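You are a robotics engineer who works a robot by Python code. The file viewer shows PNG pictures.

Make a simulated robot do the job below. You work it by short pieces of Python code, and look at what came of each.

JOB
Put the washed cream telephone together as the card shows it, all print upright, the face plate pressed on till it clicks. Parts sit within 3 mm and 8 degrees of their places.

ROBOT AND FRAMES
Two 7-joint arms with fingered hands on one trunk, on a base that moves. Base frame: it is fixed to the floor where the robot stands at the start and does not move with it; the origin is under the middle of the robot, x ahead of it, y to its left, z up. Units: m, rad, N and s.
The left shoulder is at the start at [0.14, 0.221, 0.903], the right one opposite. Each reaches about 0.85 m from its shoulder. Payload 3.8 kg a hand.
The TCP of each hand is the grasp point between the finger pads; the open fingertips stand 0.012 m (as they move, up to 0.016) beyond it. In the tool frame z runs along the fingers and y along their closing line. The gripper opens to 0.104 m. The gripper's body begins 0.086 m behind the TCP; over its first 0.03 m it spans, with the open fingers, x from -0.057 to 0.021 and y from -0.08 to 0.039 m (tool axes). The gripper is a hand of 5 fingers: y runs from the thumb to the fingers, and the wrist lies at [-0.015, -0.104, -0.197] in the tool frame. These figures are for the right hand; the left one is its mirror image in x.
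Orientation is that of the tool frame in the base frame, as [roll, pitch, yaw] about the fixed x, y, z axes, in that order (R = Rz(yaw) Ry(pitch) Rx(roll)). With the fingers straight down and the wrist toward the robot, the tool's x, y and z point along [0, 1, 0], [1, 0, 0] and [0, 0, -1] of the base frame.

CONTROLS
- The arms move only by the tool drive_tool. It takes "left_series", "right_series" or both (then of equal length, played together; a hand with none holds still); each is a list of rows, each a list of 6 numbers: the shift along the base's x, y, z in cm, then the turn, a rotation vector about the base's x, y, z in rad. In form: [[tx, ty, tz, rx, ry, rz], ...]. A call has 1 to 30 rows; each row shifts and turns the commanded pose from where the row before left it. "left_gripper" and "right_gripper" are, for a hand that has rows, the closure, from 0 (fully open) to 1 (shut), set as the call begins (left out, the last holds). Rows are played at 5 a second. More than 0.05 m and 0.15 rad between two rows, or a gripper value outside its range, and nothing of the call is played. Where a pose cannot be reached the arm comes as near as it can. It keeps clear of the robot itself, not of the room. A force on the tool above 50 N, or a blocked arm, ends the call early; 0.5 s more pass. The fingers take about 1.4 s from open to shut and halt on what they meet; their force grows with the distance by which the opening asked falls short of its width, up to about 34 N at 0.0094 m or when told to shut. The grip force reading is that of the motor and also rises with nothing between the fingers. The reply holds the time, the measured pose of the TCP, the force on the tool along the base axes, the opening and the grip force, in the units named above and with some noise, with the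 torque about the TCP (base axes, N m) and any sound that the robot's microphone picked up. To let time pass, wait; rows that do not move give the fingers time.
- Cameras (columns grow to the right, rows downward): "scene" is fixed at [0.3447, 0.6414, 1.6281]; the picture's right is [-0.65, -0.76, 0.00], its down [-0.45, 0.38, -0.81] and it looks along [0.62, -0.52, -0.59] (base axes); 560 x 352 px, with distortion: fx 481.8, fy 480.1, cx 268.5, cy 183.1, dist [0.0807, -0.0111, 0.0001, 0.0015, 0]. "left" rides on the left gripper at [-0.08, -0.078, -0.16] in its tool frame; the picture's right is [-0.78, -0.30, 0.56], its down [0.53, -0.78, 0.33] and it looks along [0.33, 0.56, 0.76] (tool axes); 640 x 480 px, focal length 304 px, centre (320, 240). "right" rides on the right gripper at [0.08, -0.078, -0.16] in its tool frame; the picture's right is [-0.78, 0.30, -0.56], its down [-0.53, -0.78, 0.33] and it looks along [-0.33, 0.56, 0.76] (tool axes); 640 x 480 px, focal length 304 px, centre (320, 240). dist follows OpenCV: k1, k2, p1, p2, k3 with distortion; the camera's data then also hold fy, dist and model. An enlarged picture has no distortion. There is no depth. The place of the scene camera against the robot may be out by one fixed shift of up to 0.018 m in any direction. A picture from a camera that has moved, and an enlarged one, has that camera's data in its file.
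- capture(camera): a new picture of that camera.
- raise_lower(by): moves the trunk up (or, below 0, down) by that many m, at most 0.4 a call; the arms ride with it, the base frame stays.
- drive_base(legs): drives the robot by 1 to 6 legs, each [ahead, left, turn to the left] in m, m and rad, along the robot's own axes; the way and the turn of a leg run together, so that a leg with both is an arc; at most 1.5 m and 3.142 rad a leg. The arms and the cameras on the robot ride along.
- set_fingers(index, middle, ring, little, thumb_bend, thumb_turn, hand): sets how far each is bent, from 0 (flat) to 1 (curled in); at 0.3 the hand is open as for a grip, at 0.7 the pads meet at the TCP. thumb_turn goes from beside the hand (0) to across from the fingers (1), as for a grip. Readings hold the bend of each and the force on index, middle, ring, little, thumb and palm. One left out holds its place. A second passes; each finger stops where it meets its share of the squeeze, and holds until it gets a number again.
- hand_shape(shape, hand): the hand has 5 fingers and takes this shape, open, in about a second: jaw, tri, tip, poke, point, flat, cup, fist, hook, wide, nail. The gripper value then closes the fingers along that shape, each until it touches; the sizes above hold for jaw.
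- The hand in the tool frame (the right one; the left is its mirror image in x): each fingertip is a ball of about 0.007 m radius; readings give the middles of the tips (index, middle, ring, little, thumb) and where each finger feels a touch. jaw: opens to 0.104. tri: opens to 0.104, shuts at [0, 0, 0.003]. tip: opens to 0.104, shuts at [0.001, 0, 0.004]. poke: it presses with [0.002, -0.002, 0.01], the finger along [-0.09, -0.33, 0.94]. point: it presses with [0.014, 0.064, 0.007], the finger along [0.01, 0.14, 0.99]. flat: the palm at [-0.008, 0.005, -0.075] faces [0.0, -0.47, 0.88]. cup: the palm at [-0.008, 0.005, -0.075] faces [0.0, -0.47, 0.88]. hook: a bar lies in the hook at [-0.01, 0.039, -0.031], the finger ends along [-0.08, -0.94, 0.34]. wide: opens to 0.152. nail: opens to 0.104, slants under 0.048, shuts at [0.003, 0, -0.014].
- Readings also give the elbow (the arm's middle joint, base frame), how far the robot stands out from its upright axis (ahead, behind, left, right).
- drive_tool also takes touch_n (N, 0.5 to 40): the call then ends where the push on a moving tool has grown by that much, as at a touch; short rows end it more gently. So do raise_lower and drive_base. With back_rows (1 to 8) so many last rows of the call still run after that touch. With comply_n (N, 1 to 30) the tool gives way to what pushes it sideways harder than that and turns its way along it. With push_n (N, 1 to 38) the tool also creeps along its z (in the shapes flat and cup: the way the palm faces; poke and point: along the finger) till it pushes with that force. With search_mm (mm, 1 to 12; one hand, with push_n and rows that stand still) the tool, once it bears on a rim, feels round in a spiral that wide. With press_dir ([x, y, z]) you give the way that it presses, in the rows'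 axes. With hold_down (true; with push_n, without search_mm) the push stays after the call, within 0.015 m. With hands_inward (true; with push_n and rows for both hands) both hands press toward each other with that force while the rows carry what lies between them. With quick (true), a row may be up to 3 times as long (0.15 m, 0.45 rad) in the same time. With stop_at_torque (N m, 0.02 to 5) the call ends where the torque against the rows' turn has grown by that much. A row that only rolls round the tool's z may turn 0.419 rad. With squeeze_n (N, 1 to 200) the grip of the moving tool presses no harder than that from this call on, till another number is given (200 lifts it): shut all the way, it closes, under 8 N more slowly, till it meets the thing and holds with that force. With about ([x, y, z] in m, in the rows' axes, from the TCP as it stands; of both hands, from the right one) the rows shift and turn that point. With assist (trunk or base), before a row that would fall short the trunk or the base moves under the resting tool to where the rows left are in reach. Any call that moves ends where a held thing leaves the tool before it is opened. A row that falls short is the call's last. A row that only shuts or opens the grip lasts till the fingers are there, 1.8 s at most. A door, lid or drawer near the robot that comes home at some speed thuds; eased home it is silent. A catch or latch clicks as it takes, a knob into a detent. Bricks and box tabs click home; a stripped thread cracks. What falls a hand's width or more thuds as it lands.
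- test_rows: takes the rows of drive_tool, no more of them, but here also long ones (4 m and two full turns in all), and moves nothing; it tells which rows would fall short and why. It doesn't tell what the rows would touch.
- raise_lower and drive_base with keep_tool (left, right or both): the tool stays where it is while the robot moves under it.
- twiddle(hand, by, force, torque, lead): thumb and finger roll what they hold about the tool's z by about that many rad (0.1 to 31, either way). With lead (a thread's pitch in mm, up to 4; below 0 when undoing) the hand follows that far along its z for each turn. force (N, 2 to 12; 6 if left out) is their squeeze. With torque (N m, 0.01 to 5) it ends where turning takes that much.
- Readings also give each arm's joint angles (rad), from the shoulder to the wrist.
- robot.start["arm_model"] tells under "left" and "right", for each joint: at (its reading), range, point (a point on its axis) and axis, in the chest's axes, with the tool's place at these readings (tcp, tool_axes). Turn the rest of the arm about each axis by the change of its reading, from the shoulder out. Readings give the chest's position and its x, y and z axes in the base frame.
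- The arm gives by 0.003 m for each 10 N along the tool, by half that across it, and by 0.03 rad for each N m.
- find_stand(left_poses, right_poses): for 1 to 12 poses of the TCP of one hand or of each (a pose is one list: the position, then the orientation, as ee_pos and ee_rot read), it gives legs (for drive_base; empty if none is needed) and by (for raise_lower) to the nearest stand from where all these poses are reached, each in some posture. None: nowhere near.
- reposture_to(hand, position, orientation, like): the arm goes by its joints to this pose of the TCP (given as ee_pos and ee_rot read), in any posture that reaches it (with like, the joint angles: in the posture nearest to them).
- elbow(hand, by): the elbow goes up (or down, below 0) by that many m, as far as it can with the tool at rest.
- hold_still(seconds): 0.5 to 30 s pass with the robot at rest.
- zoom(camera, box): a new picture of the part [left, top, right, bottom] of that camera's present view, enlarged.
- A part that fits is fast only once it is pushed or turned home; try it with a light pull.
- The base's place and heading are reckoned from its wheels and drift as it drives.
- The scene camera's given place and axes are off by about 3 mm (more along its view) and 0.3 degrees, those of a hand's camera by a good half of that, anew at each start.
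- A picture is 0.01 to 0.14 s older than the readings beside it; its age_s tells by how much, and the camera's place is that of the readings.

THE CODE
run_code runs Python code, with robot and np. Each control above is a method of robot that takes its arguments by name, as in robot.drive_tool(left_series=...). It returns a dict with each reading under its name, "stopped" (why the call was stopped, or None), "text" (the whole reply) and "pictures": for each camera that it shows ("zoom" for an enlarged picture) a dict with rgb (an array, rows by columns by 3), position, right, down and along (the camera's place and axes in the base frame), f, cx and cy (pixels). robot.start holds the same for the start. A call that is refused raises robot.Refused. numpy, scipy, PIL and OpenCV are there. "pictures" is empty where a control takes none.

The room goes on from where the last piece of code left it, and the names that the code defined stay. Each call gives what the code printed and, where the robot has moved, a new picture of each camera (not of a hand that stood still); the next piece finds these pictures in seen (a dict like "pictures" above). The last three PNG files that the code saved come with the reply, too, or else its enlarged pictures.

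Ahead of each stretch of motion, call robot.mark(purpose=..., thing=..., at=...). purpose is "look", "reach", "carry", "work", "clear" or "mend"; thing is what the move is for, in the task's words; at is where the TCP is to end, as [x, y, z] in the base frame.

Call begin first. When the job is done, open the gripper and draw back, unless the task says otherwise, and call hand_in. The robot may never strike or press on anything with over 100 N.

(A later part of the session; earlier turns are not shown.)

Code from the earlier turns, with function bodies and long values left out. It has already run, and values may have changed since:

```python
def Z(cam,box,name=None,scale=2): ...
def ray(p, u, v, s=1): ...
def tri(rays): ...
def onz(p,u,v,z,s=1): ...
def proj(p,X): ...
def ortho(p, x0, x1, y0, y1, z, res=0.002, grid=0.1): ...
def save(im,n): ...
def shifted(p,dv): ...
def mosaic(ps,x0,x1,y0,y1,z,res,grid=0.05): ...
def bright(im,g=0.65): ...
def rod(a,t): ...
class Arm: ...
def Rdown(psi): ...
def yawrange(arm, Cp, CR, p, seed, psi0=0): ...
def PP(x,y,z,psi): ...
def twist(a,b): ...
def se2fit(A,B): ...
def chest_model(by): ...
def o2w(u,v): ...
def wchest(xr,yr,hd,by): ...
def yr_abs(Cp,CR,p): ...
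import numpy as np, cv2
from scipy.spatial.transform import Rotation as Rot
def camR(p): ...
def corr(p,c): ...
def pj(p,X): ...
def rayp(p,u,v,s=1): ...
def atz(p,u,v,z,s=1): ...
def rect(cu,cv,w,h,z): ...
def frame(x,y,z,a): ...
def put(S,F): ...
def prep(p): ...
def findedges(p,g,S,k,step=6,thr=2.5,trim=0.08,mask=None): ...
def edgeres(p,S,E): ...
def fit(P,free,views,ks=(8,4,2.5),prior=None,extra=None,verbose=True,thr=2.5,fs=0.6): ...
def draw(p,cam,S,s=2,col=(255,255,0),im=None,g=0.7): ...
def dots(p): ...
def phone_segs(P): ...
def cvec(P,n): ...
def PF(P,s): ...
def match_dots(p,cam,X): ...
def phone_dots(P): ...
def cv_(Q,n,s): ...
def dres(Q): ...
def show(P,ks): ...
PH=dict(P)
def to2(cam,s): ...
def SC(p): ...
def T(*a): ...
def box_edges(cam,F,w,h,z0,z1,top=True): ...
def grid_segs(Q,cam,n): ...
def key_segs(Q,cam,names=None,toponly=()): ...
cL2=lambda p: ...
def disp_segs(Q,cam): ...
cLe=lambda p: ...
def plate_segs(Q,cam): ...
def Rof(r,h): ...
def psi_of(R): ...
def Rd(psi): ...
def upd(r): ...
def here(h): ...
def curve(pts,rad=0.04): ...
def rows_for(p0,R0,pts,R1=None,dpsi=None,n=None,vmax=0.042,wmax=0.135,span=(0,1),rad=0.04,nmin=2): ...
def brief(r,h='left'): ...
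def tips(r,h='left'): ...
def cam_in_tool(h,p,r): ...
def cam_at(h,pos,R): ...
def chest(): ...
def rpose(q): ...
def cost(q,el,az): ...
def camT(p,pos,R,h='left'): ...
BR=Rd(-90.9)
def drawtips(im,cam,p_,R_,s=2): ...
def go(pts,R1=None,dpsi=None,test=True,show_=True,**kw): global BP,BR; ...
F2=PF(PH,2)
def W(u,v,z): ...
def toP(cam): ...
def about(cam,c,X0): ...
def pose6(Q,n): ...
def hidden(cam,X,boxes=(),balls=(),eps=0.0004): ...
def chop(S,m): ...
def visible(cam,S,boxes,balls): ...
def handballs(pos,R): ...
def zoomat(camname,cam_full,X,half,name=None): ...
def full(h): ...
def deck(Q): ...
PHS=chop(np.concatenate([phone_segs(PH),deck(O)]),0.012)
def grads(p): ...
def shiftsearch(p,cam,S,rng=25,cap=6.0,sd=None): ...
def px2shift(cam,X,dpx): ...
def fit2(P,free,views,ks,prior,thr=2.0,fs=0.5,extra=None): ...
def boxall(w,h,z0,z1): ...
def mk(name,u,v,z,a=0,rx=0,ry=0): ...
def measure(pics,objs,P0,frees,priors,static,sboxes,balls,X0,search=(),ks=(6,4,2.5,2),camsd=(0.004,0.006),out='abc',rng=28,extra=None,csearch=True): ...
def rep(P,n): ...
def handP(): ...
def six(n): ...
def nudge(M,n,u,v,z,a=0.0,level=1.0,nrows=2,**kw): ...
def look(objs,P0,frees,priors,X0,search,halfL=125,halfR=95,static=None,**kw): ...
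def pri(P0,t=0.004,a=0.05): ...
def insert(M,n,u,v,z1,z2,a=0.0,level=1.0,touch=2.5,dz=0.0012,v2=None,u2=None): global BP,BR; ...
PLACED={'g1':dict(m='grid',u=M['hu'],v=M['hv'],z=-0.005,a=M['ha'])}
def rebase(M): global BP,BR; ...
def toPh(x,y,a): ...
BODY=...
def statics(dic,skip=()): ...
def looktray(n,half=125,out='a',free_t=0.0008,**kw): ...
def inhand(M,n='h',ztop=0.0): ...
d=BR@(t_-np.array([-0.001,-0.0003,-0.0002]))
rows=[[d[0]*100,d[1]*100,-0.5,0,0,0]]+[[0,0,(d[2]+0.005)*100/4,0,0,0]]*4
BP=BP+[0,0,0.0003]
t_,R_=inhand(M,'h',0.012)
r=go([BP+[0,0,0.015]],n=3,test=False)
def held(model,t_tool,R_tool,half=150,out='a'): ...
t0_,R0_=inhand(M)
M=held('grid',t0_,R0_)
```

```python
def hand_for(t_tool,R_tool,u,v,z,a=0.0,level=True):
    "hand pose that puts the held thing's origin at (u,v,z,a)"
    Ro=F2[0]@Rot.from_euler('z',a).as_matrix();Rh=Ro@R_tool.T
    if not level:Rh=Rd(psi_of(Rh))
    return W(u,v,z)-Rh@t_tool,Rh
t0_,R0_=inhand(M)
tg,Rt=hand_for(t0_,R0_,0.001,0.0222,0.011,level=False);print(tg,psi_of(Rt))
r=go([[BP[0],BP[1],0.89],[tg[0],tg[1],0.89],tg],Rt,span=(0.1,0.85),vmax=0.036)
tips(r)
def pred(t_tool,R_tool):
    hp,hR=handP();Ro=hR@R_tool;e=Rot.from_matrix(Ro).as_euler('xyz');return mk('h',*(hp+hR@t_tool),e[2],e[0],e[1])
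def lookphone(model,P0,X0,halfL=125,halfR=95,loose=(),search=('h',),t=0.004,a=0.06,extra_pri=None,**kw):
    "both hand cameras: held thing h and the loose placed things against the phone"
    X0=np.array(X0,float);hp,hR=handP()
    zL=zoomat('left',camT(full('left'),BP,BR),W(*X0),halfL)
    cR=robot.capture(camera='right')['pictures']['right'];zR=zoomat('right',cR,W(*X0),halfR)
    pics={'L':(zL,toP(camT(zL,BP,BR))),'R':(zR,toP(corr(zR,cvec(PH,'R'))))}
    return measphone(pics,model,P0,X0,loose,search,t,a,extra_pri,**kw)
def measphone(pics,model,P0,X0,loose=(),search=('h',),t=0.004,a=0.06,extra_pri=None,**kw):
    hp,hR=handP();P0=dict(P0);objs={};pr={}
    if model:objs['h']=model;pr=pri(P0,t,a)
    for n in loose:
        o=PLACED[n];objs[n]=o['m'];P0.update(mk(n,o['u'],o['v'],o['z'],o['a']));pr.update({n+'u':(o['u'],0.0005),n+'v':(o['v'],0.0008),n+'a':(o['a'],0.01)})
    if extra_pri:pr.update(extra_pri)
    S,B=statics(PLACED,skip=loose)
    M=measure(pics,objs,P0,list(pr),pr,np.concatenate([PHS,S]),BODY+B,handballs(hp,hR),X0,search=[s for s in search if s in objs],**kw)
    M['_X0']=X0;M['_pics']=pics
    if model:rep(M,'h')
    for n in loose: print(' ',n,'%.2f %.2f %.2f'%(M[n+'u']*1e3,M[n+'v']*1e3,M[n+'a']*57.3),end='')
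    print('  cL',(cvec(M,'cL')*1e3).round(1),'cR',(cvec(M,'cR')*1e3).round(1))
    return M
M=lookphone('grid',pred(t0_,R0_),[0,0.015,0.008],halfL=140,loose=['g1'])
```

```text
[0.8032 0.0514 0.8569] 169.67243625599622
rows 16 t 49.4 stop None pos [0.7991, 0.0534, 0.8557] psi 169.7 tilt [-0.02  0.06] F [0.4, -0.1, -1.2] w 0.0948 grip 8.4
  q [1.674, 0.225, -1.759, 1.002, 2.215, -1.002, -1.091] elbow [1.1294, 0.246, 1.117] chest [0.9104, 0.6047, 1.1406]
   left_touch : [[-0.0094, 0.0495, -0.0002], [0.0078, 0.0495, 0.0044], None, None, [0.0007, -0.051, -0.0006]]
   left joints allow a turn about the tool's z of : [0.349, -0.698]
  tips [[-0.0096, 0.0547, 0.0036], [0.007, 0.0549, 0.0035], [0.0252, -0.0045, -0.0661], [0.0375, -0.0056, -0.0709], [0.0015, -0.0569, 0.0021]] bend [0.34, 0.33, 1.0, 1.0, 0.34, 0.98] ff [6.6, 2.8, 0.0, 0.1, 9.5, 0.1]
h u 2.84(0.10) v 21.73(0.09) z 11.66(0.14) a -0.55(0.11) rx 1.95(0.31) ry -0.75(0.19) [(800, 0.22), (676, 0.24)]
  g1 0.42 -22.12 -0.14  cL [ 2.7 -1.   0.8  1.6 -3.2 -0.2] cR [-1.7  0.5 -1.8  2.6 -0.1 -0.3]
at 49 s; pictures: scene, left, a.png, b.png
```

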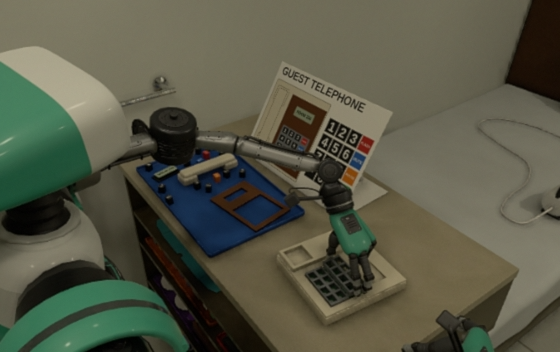

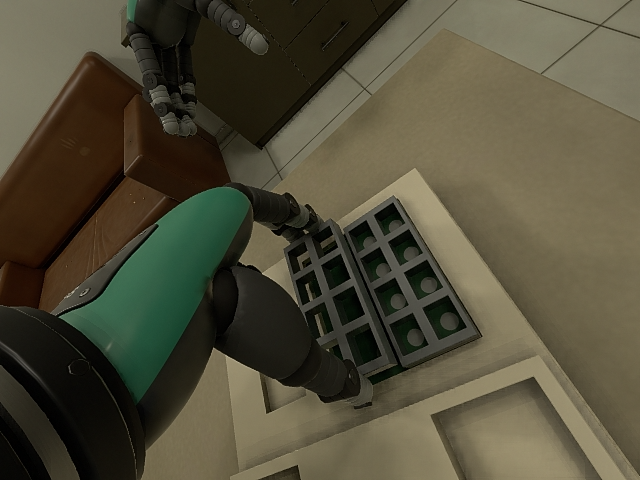

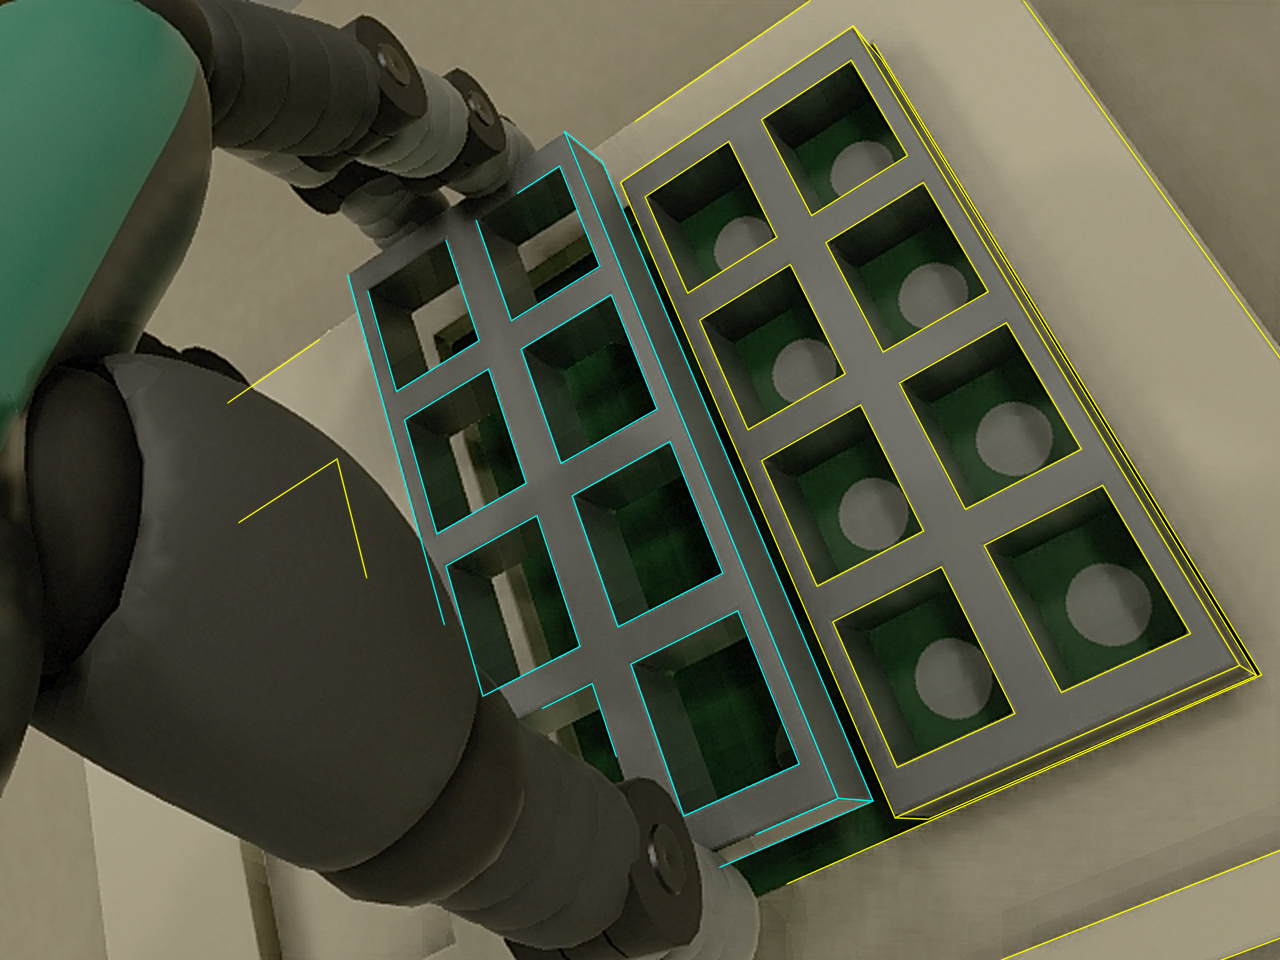

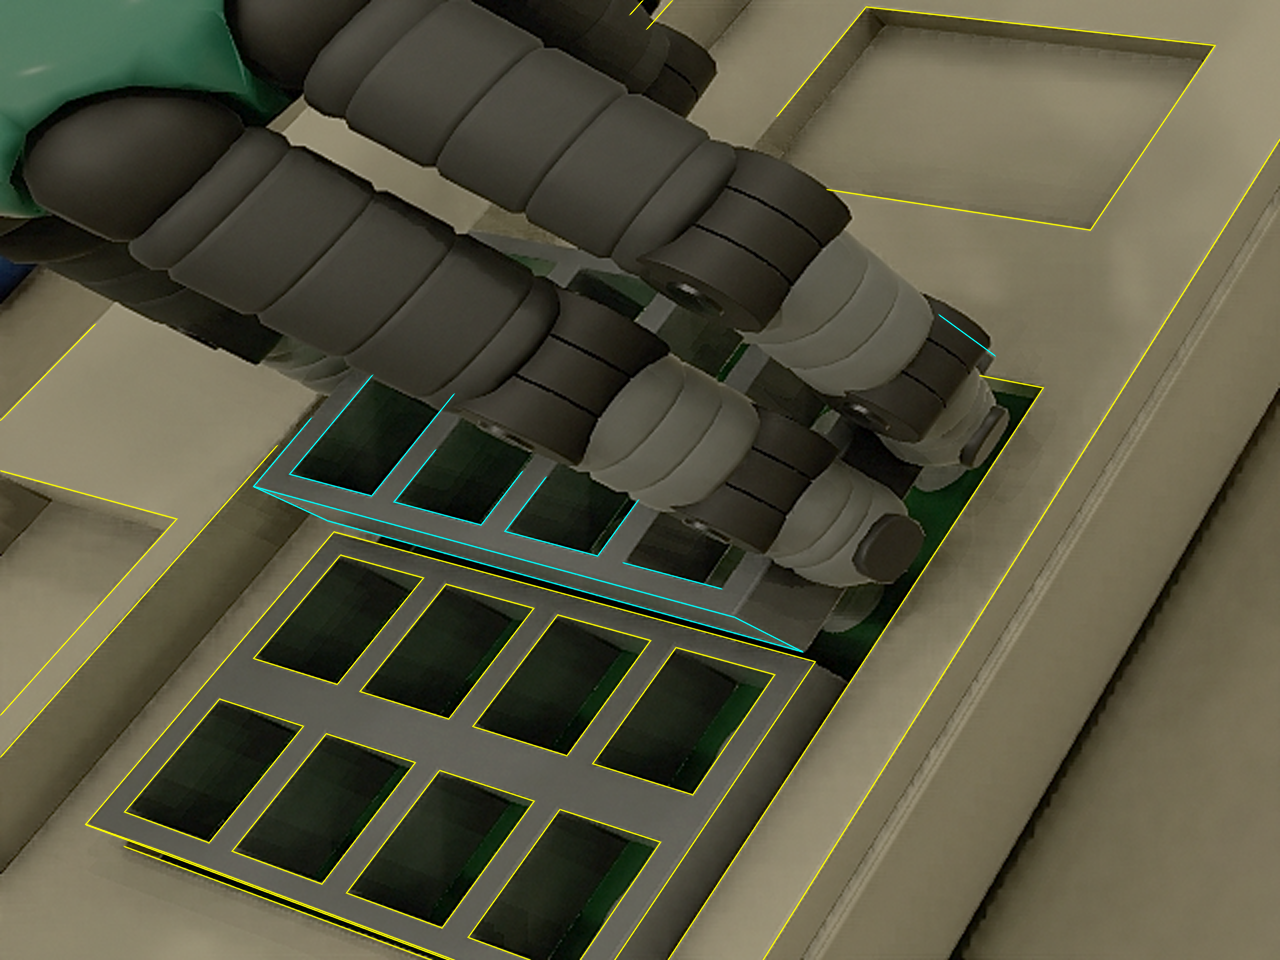

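```python
P0=insert(M,'h',0.0002,0.0225,0.0095,0.002,a=0,level=1,touch=3.0,dz=0.003)
M=lookphone('grid',P0,[0,0.015,0.008],halfL=140,loose=['g1'])
```

```text
t 50.6 stop None pos [0.8002, 0.0523, 0.8476] psi 170.2 tilt [1.18 1.6 ] F [-0.4, 0.1, 2.3] w 0.0943 grip 7.9
  q [1.655, 0.19, -1.759, 0.93, 2.218, -1.04, -1.096] elbow [1.12, 0.2468, 1.1099] chest [0.9105, 0.6048, 1.1406]
   left_touch : [[-0.0089, 0.05, -0.0015], [0.008, 0.0504, 0.0038], None, None, [0.0004, -0.0511, -0.0003]]
   left joints allow a turn about the tool's z of : [0.349, -0.873]
h u -0.29(0.10) v 20.79(0.10) z 3.51(0.12) a 0.69(0.10) rx -11.30(0.29) ry 0.83(0.17) [(811, 0.23), (658, 0.25)]
  g1 0.34 -22.52 -0.05  cL [ 2.6 -0.3  2.   3.9 -0.7  0.1] cR [-2.1  0.7 -2.2  1.8  1.4  1.6]
at 51 s; pictures: scene, left, a.png, b.png
```

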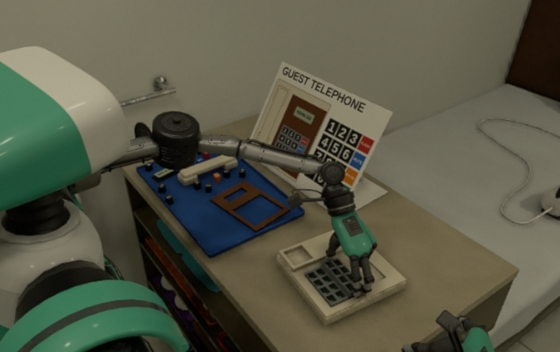

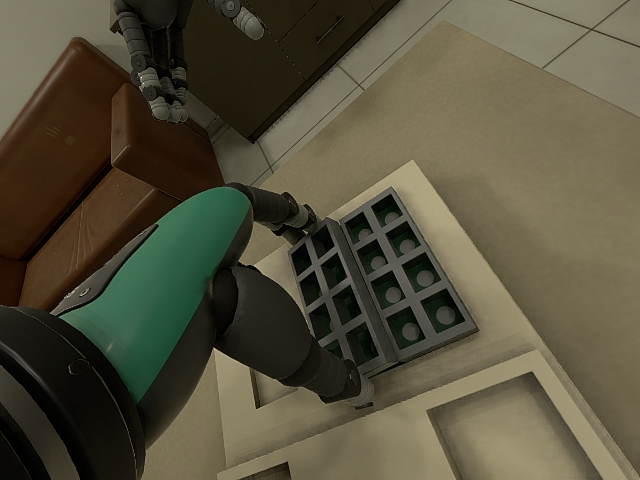

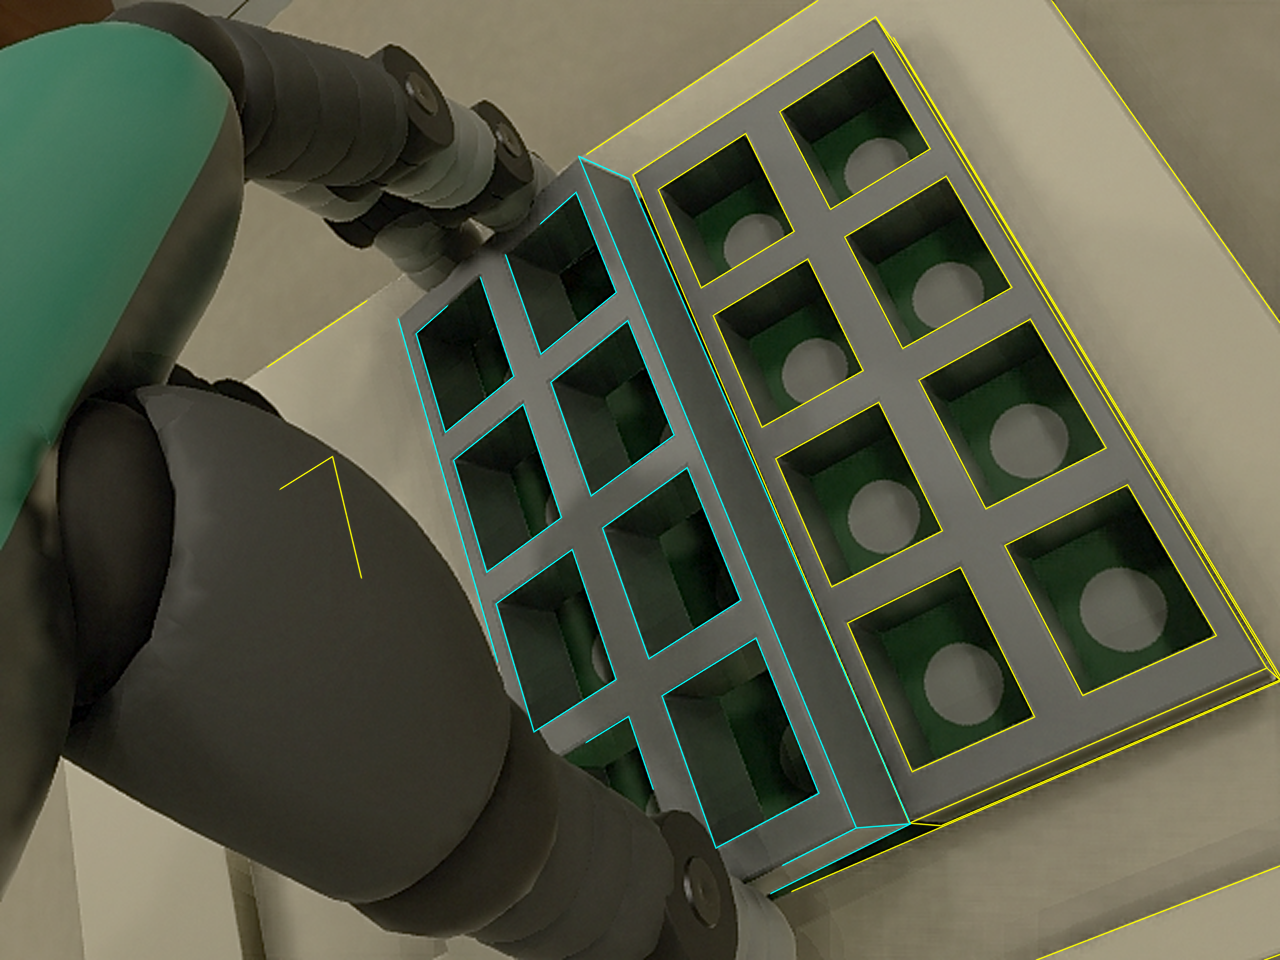

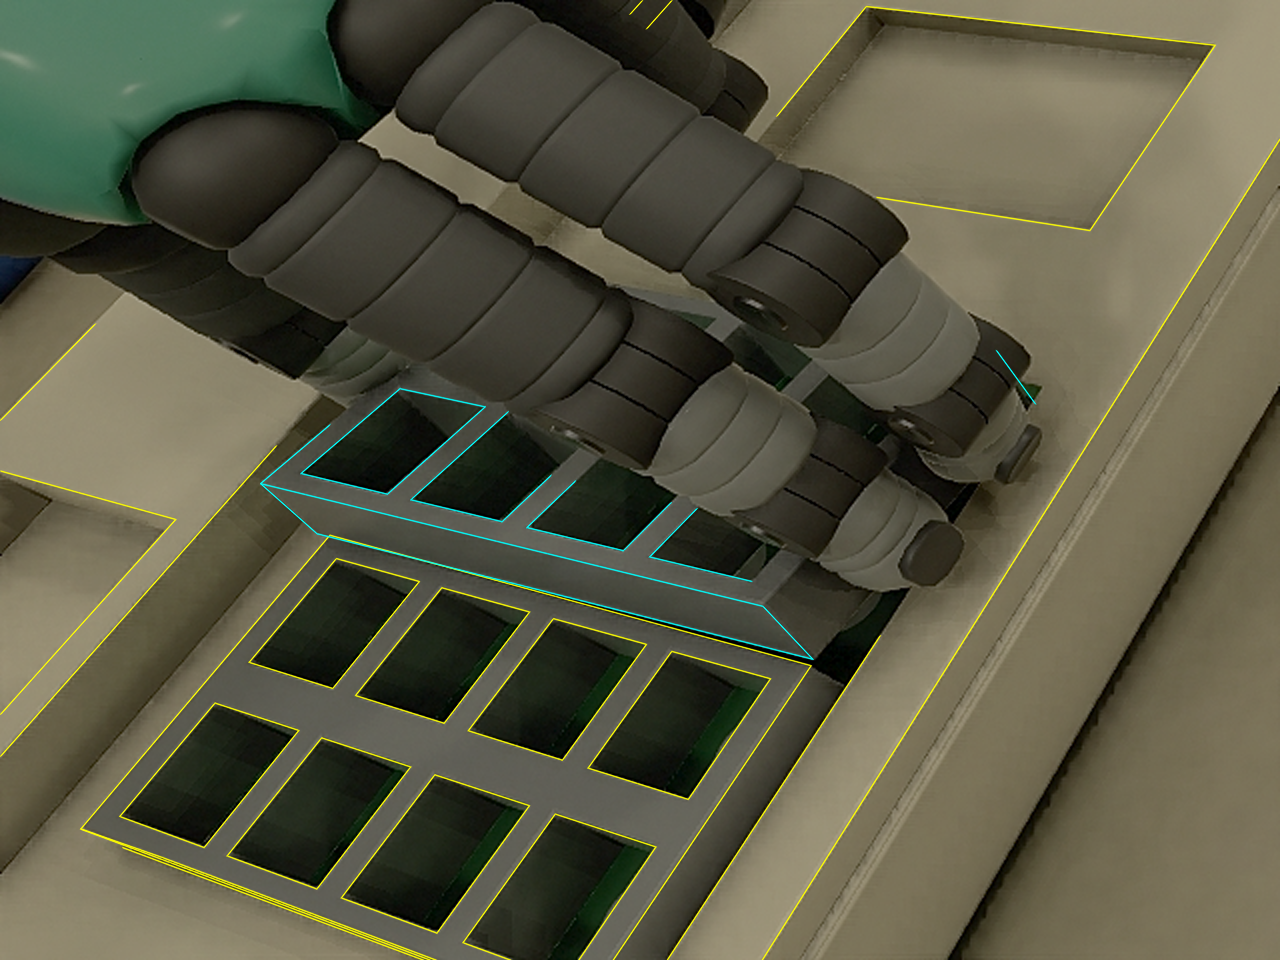

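```python
PLACED['g1'].update(u=M['g1u'],v=M['g1v'],a=M['g1a'])
robot.mark(purpose='mend',thing='second key grid',at=list(BP))
P0=nudge(M,'h',0.0,0.0225,0.0045,a=0,level=0.4,nrows=3)
M=lookphone('grid',P0,[0,0.015,0.008],halfL=140,loose=['g1'],a=0.1)
```

```text
rows 3 t 51.4 stop None pos [0.801, 0.0508, 0.8467] psi 169.5 tilt [ 0.07 -2.34] F [1.0, -0.3, -0.1] w 0.0943 grip 8.4
  q [1.665, 0.237, -1.765, 1.028, 2.175, -0.962, -1.093] elbow [1.1342, 0.2464, 1.1136] chest [0.9109, 0.6048, 1.1406]
   left_touch : [[-0.0092, 0.05, 0.0001], [0.0085, 0.0499, 0.0046], None, None, [0.0003, -0.0507, -0.0003]]
   left joints allow a turn about the tool's z of : [0.524, -0.524]
h u -0.14(0.10) v 23.13(0.10) z 2.98(0.16) a -0.08(0.11) rx -3.28(0.28) ry 0.27(0.22) [(821, 0.16), (627, 0.24)]
  g1 0.39 -22.50 -0.06  cL [ 2.4 -0.4  1.3 -8.  -0.5  2.5] cR [-2.   0.8 -2.2  1.8  1.6  1.6]
at 51 s; pictures: scene, left, a.png, b.png
```

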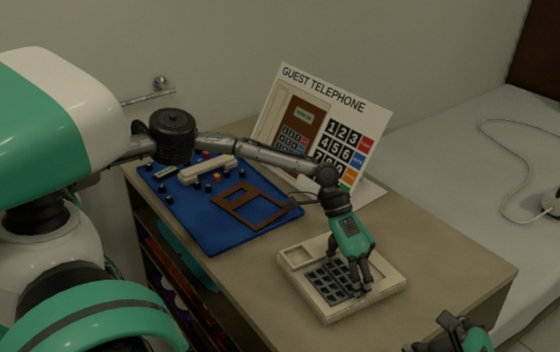

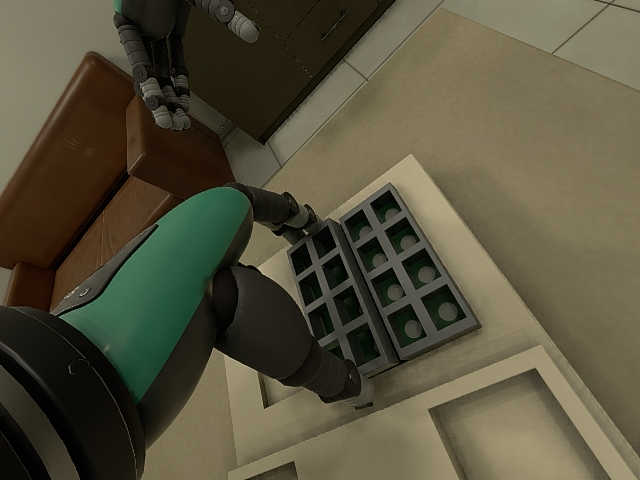

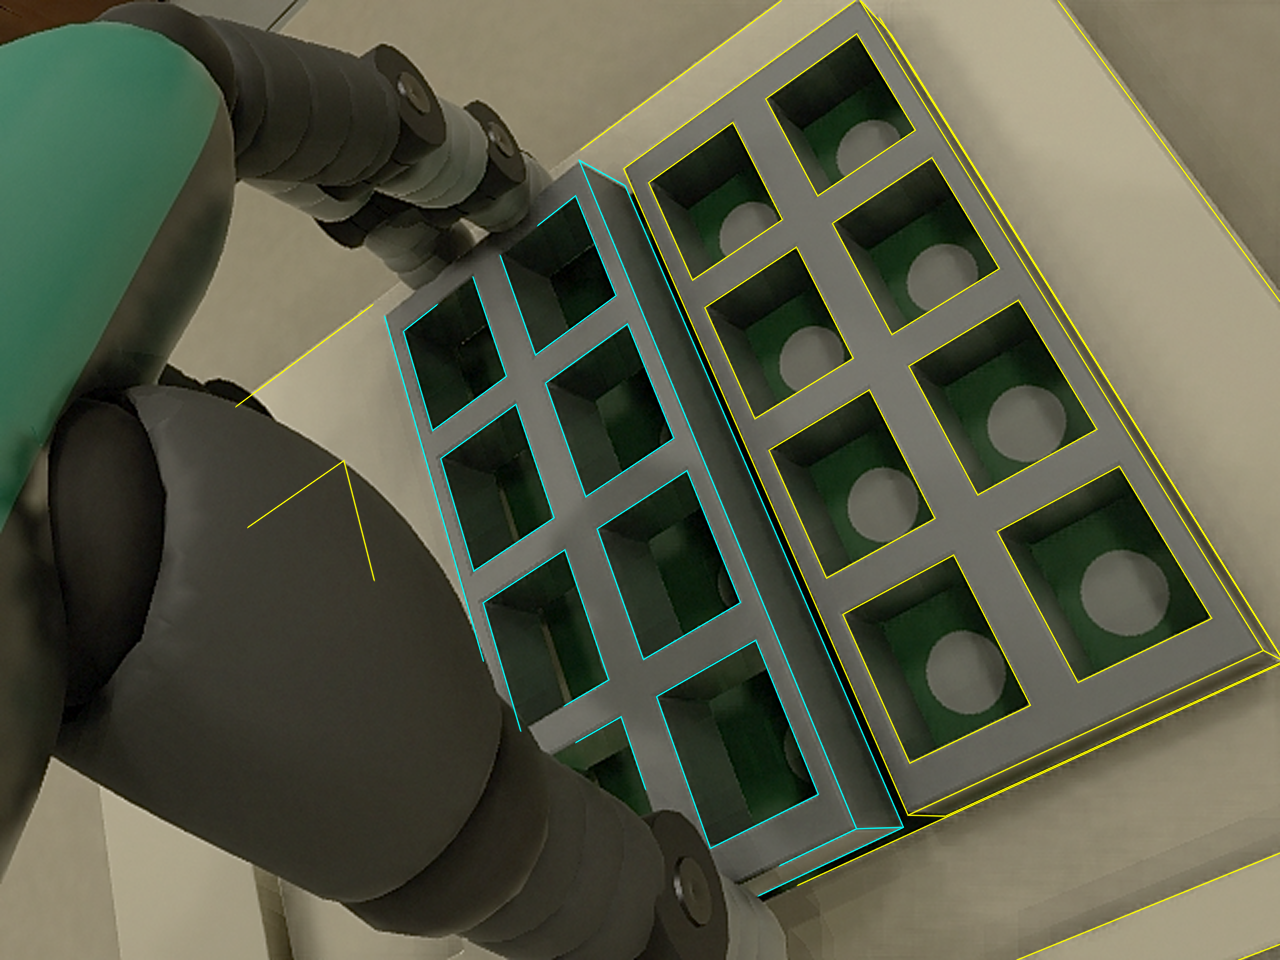

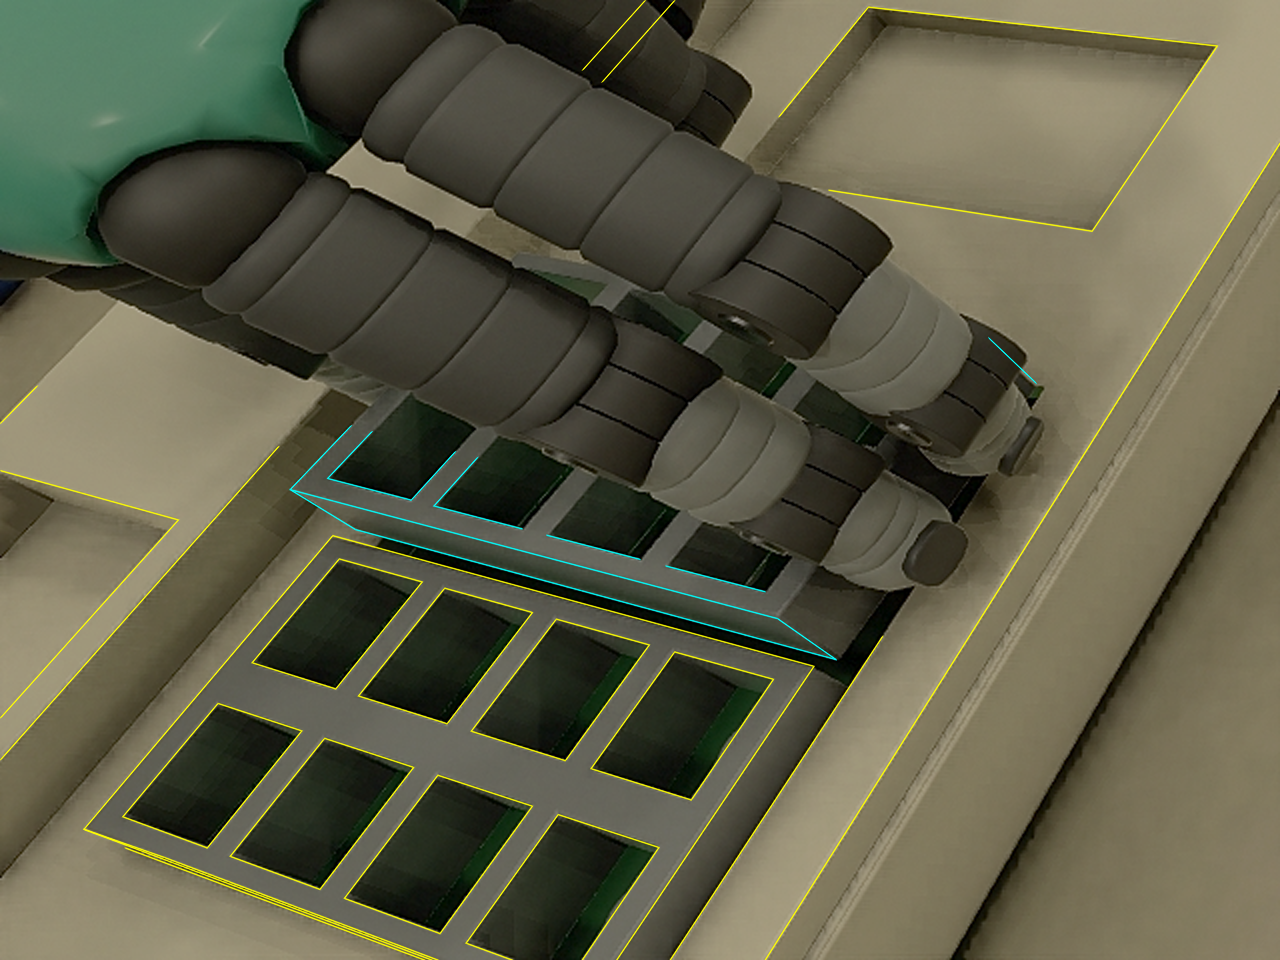

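```python
def insert(M,n,u,v,z1,z2,a=0.0,level=1.0,touch=2.5,dz=0.0012,hold=1):
    "one call: square up at height z1, then straight down to z2, ending at a touch"
    global BP,BR
    Ro,to=pose6(M,n);Rt=Rot.from_euler('xyz',[M[n+'rx']*(1-level),M[n+'ry']*(1-level),a]).as_matrix();tt=np.array([u,v,z1])
    hp,hR=handP();c=cvec(M,'cL');hp_true=M['_X0']+Rot.from_rotvec(c[3:]).as_matrix()@(hp-M['_X0'])+c[:3]
    dR=Rt@Ro.T;d=F2[0]@(tt+dR@(hp_true-to)-hp_true);Rw=F2[0]@dR@F2[0].T
    rows=[list(np.r_[d*100,Rot.from_matrix(Rw).as_rotvec()])]+[[0,0,0,0,0,0]]*hold;m=max(1,int(np.ceil((z1-z2)/dz)))
    rows+=[[0,0,-(z1-z2)/m*100,0,0,0]]*m
    r=upd(robot.drive_tool(left_series=rows,touch_n=touch));brief(r)
    BR=Rw@BR;BP=BP+d+[0,0,z2-z1]
    e=Rot.from_matrix(Rt).as_euler('xyz');return mk(n,u,v,z2,e[2],e[0],e[1])
robot.mark(purpose='carry',thing='second key grid',at=list(BP-[0,0,0.004]))
P0=insert(M,'h',0.0,0.0219,0.0025,-0.0015,a=0,level=0.5,touch=2.5)
M=lookphone('grid',P0,[0,0.015,0.008],halfL=140,loose=['g1'])
```

```text
t 53.7 stop stopped in row 6 (left hand): the force on the tool changed by as much as was asked; the commanded pose now lies on the row's line, as far along as the tool got pos [0.8023, 0.0514, 0.8434] psi 169.6 tilt [-0.85 -4.09] F [0.1, 0.1, 1.0] w 0.0943 grip 7.5
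  q [1.662, 0.271, -1.766, 1.087, 2.15, -0.911, -1.086] elbow [1.1434, 0.249, 1.1115] chest [0.9106, 0.6048, 1.1406]
   left_touch : [[-0.0095, 0.0493, -0.0005], [0.0072, 0.0517, 0.0063], None, None, [0.0005, -0.0508, 0.0008]]
   left joints allow a turn about the tool's z of : [0.524, -0.524]
   stopped in row 6 (left hand) : the force on the tool changed by as much as was asked; the commanded pose now lies on the row's line, as far along as the tool got
h u -0.42(0.11) v 22.31(0.11) z -0.59(0.15) a -0.20(0.11) rx -0.68(0.28) ry -0.18(0.20) [(783, 0.2), (636, 0.26)]
  g1 0.47 -22.49 -0.06  cL [ 1.8 -0.2  2.3 -3.  -3.5 -0.3] cR [-2.1  0.8 -2.2  2.1  1.7  1.8]
at 54 s; pictures: scene, left, a.png, b.png
```

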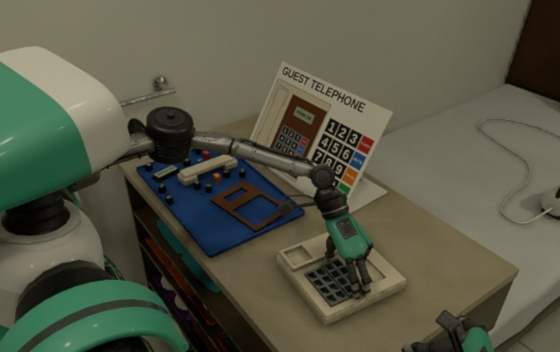

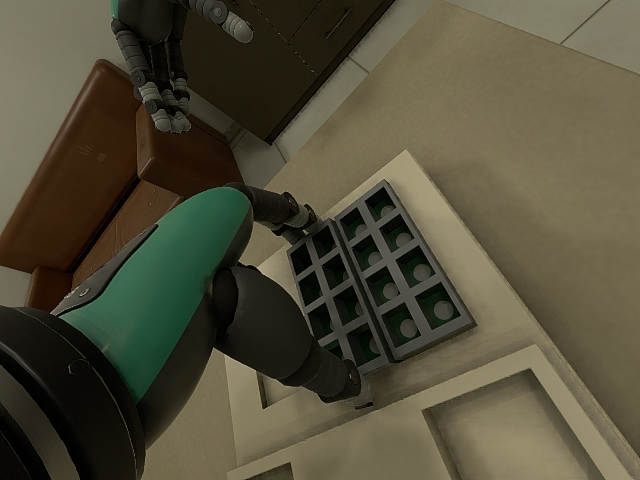

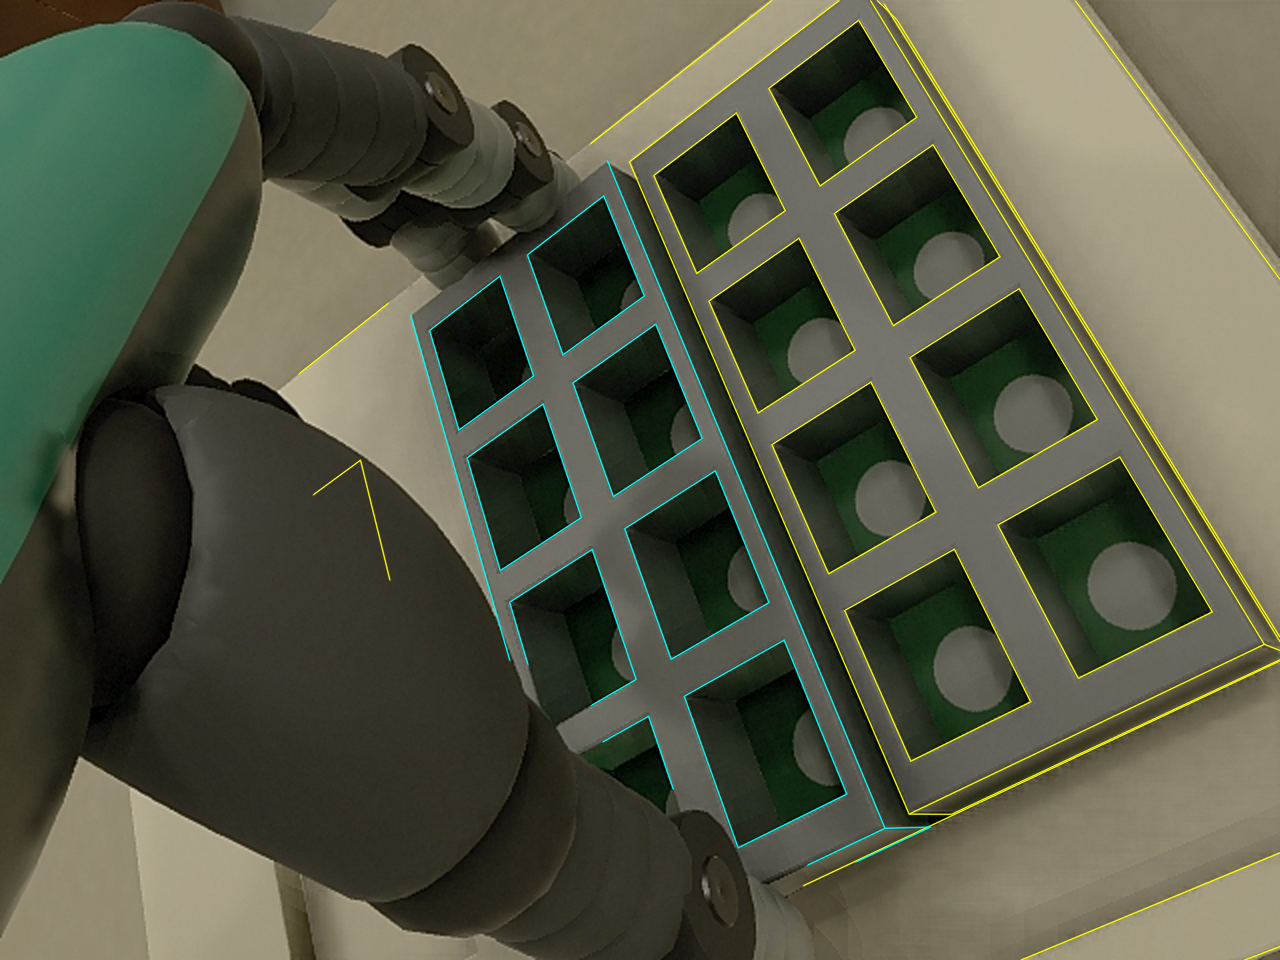

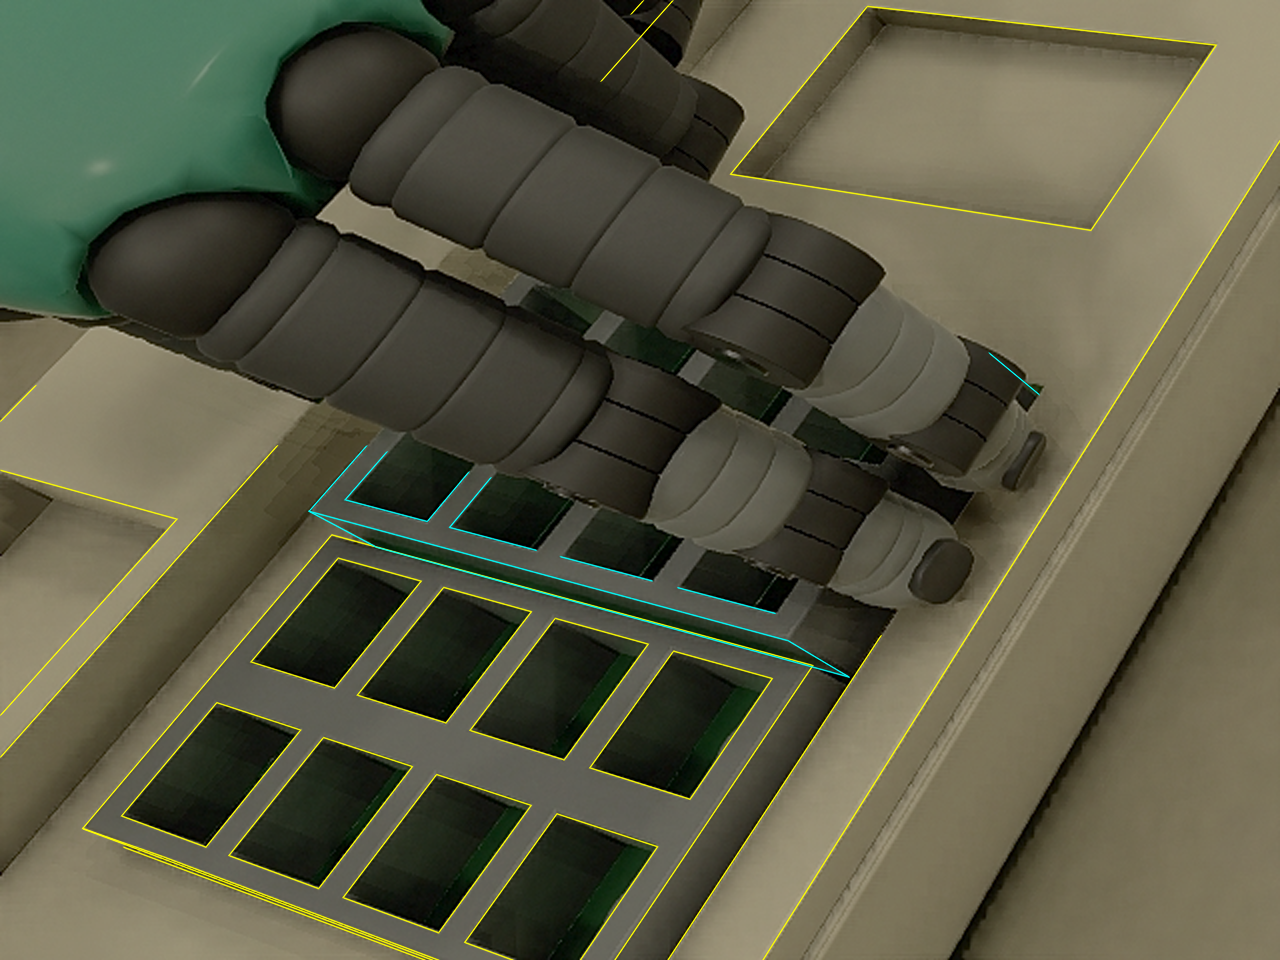

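```python
rebase(M)
robot.mark(purpose='clear',thing='second key grid',at=list(BP+[0,0,0.01]))
r=upd(robot.drive_tool(left_series=[[0,0,0,0,0,0]],left_gripper=0.0));brief(r);tips(r)
M=lookphone('grid',mk('h',-0.0003,0.0223,-0.005),[0,0.015,0.008],halfL=140,loose=['g1'])
```

```text
t 54.8 stop None pos [0.8018, 0.0514, 0.8432] psi 169.6 tilt [-0.85 -4.09] F [-0.4, -0.3, 0.6] w 0.0972 grip 0.0
  q [1.662, 0.269, -1.768, 1.087, 2.149, -0.911, -1.086] elbow [1.1413, 0.2472, 1.1104] chest [0.9104, 0.6047, 1.1406]
   left_mean force : [-0.26, -0.07, 0.97]
   left_touch : [None, [0.0036, 0.0603, 0.0119], None, None, [-0.0033, -0.0693, 0.0044]]
   right_mean force : [0.06, 0.09, -0.03]
   left joints allow a turn about the tool's z of : [0.524, -0.524]
  tips [[-0.0086, 0.0596, 0.0014], [0.0086, 0.0578, 0.0035], [0.0252, -0.0045, -0.0661], [0.0375, -0.0056, -0.0709], [0.0006, -0.0599, 0.0006]] bend [0.3, 0.31, 1.0, 1.0, 0.15, 0.98] ff [0.0, 0.8, 0.0, 0.1, 0.9, 0.0]
h u -0.47(0.10) v 22.35(0.13) z -5.04(0.14) a 0.12(0.12) rx -0.01(0.34) ry 0.01(0.19) [(792, 0.21), (593, 0.28)]
  g1 0.50 -22.46 -0.07  cL [ 0.4  0.1 -0.1 -3.  -1.5 -0.4] cR [-2.1  0.7 -2.2  2.2  1.9  1.7]
at 55 s; pictures: scene, left, a.png, b.png
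```

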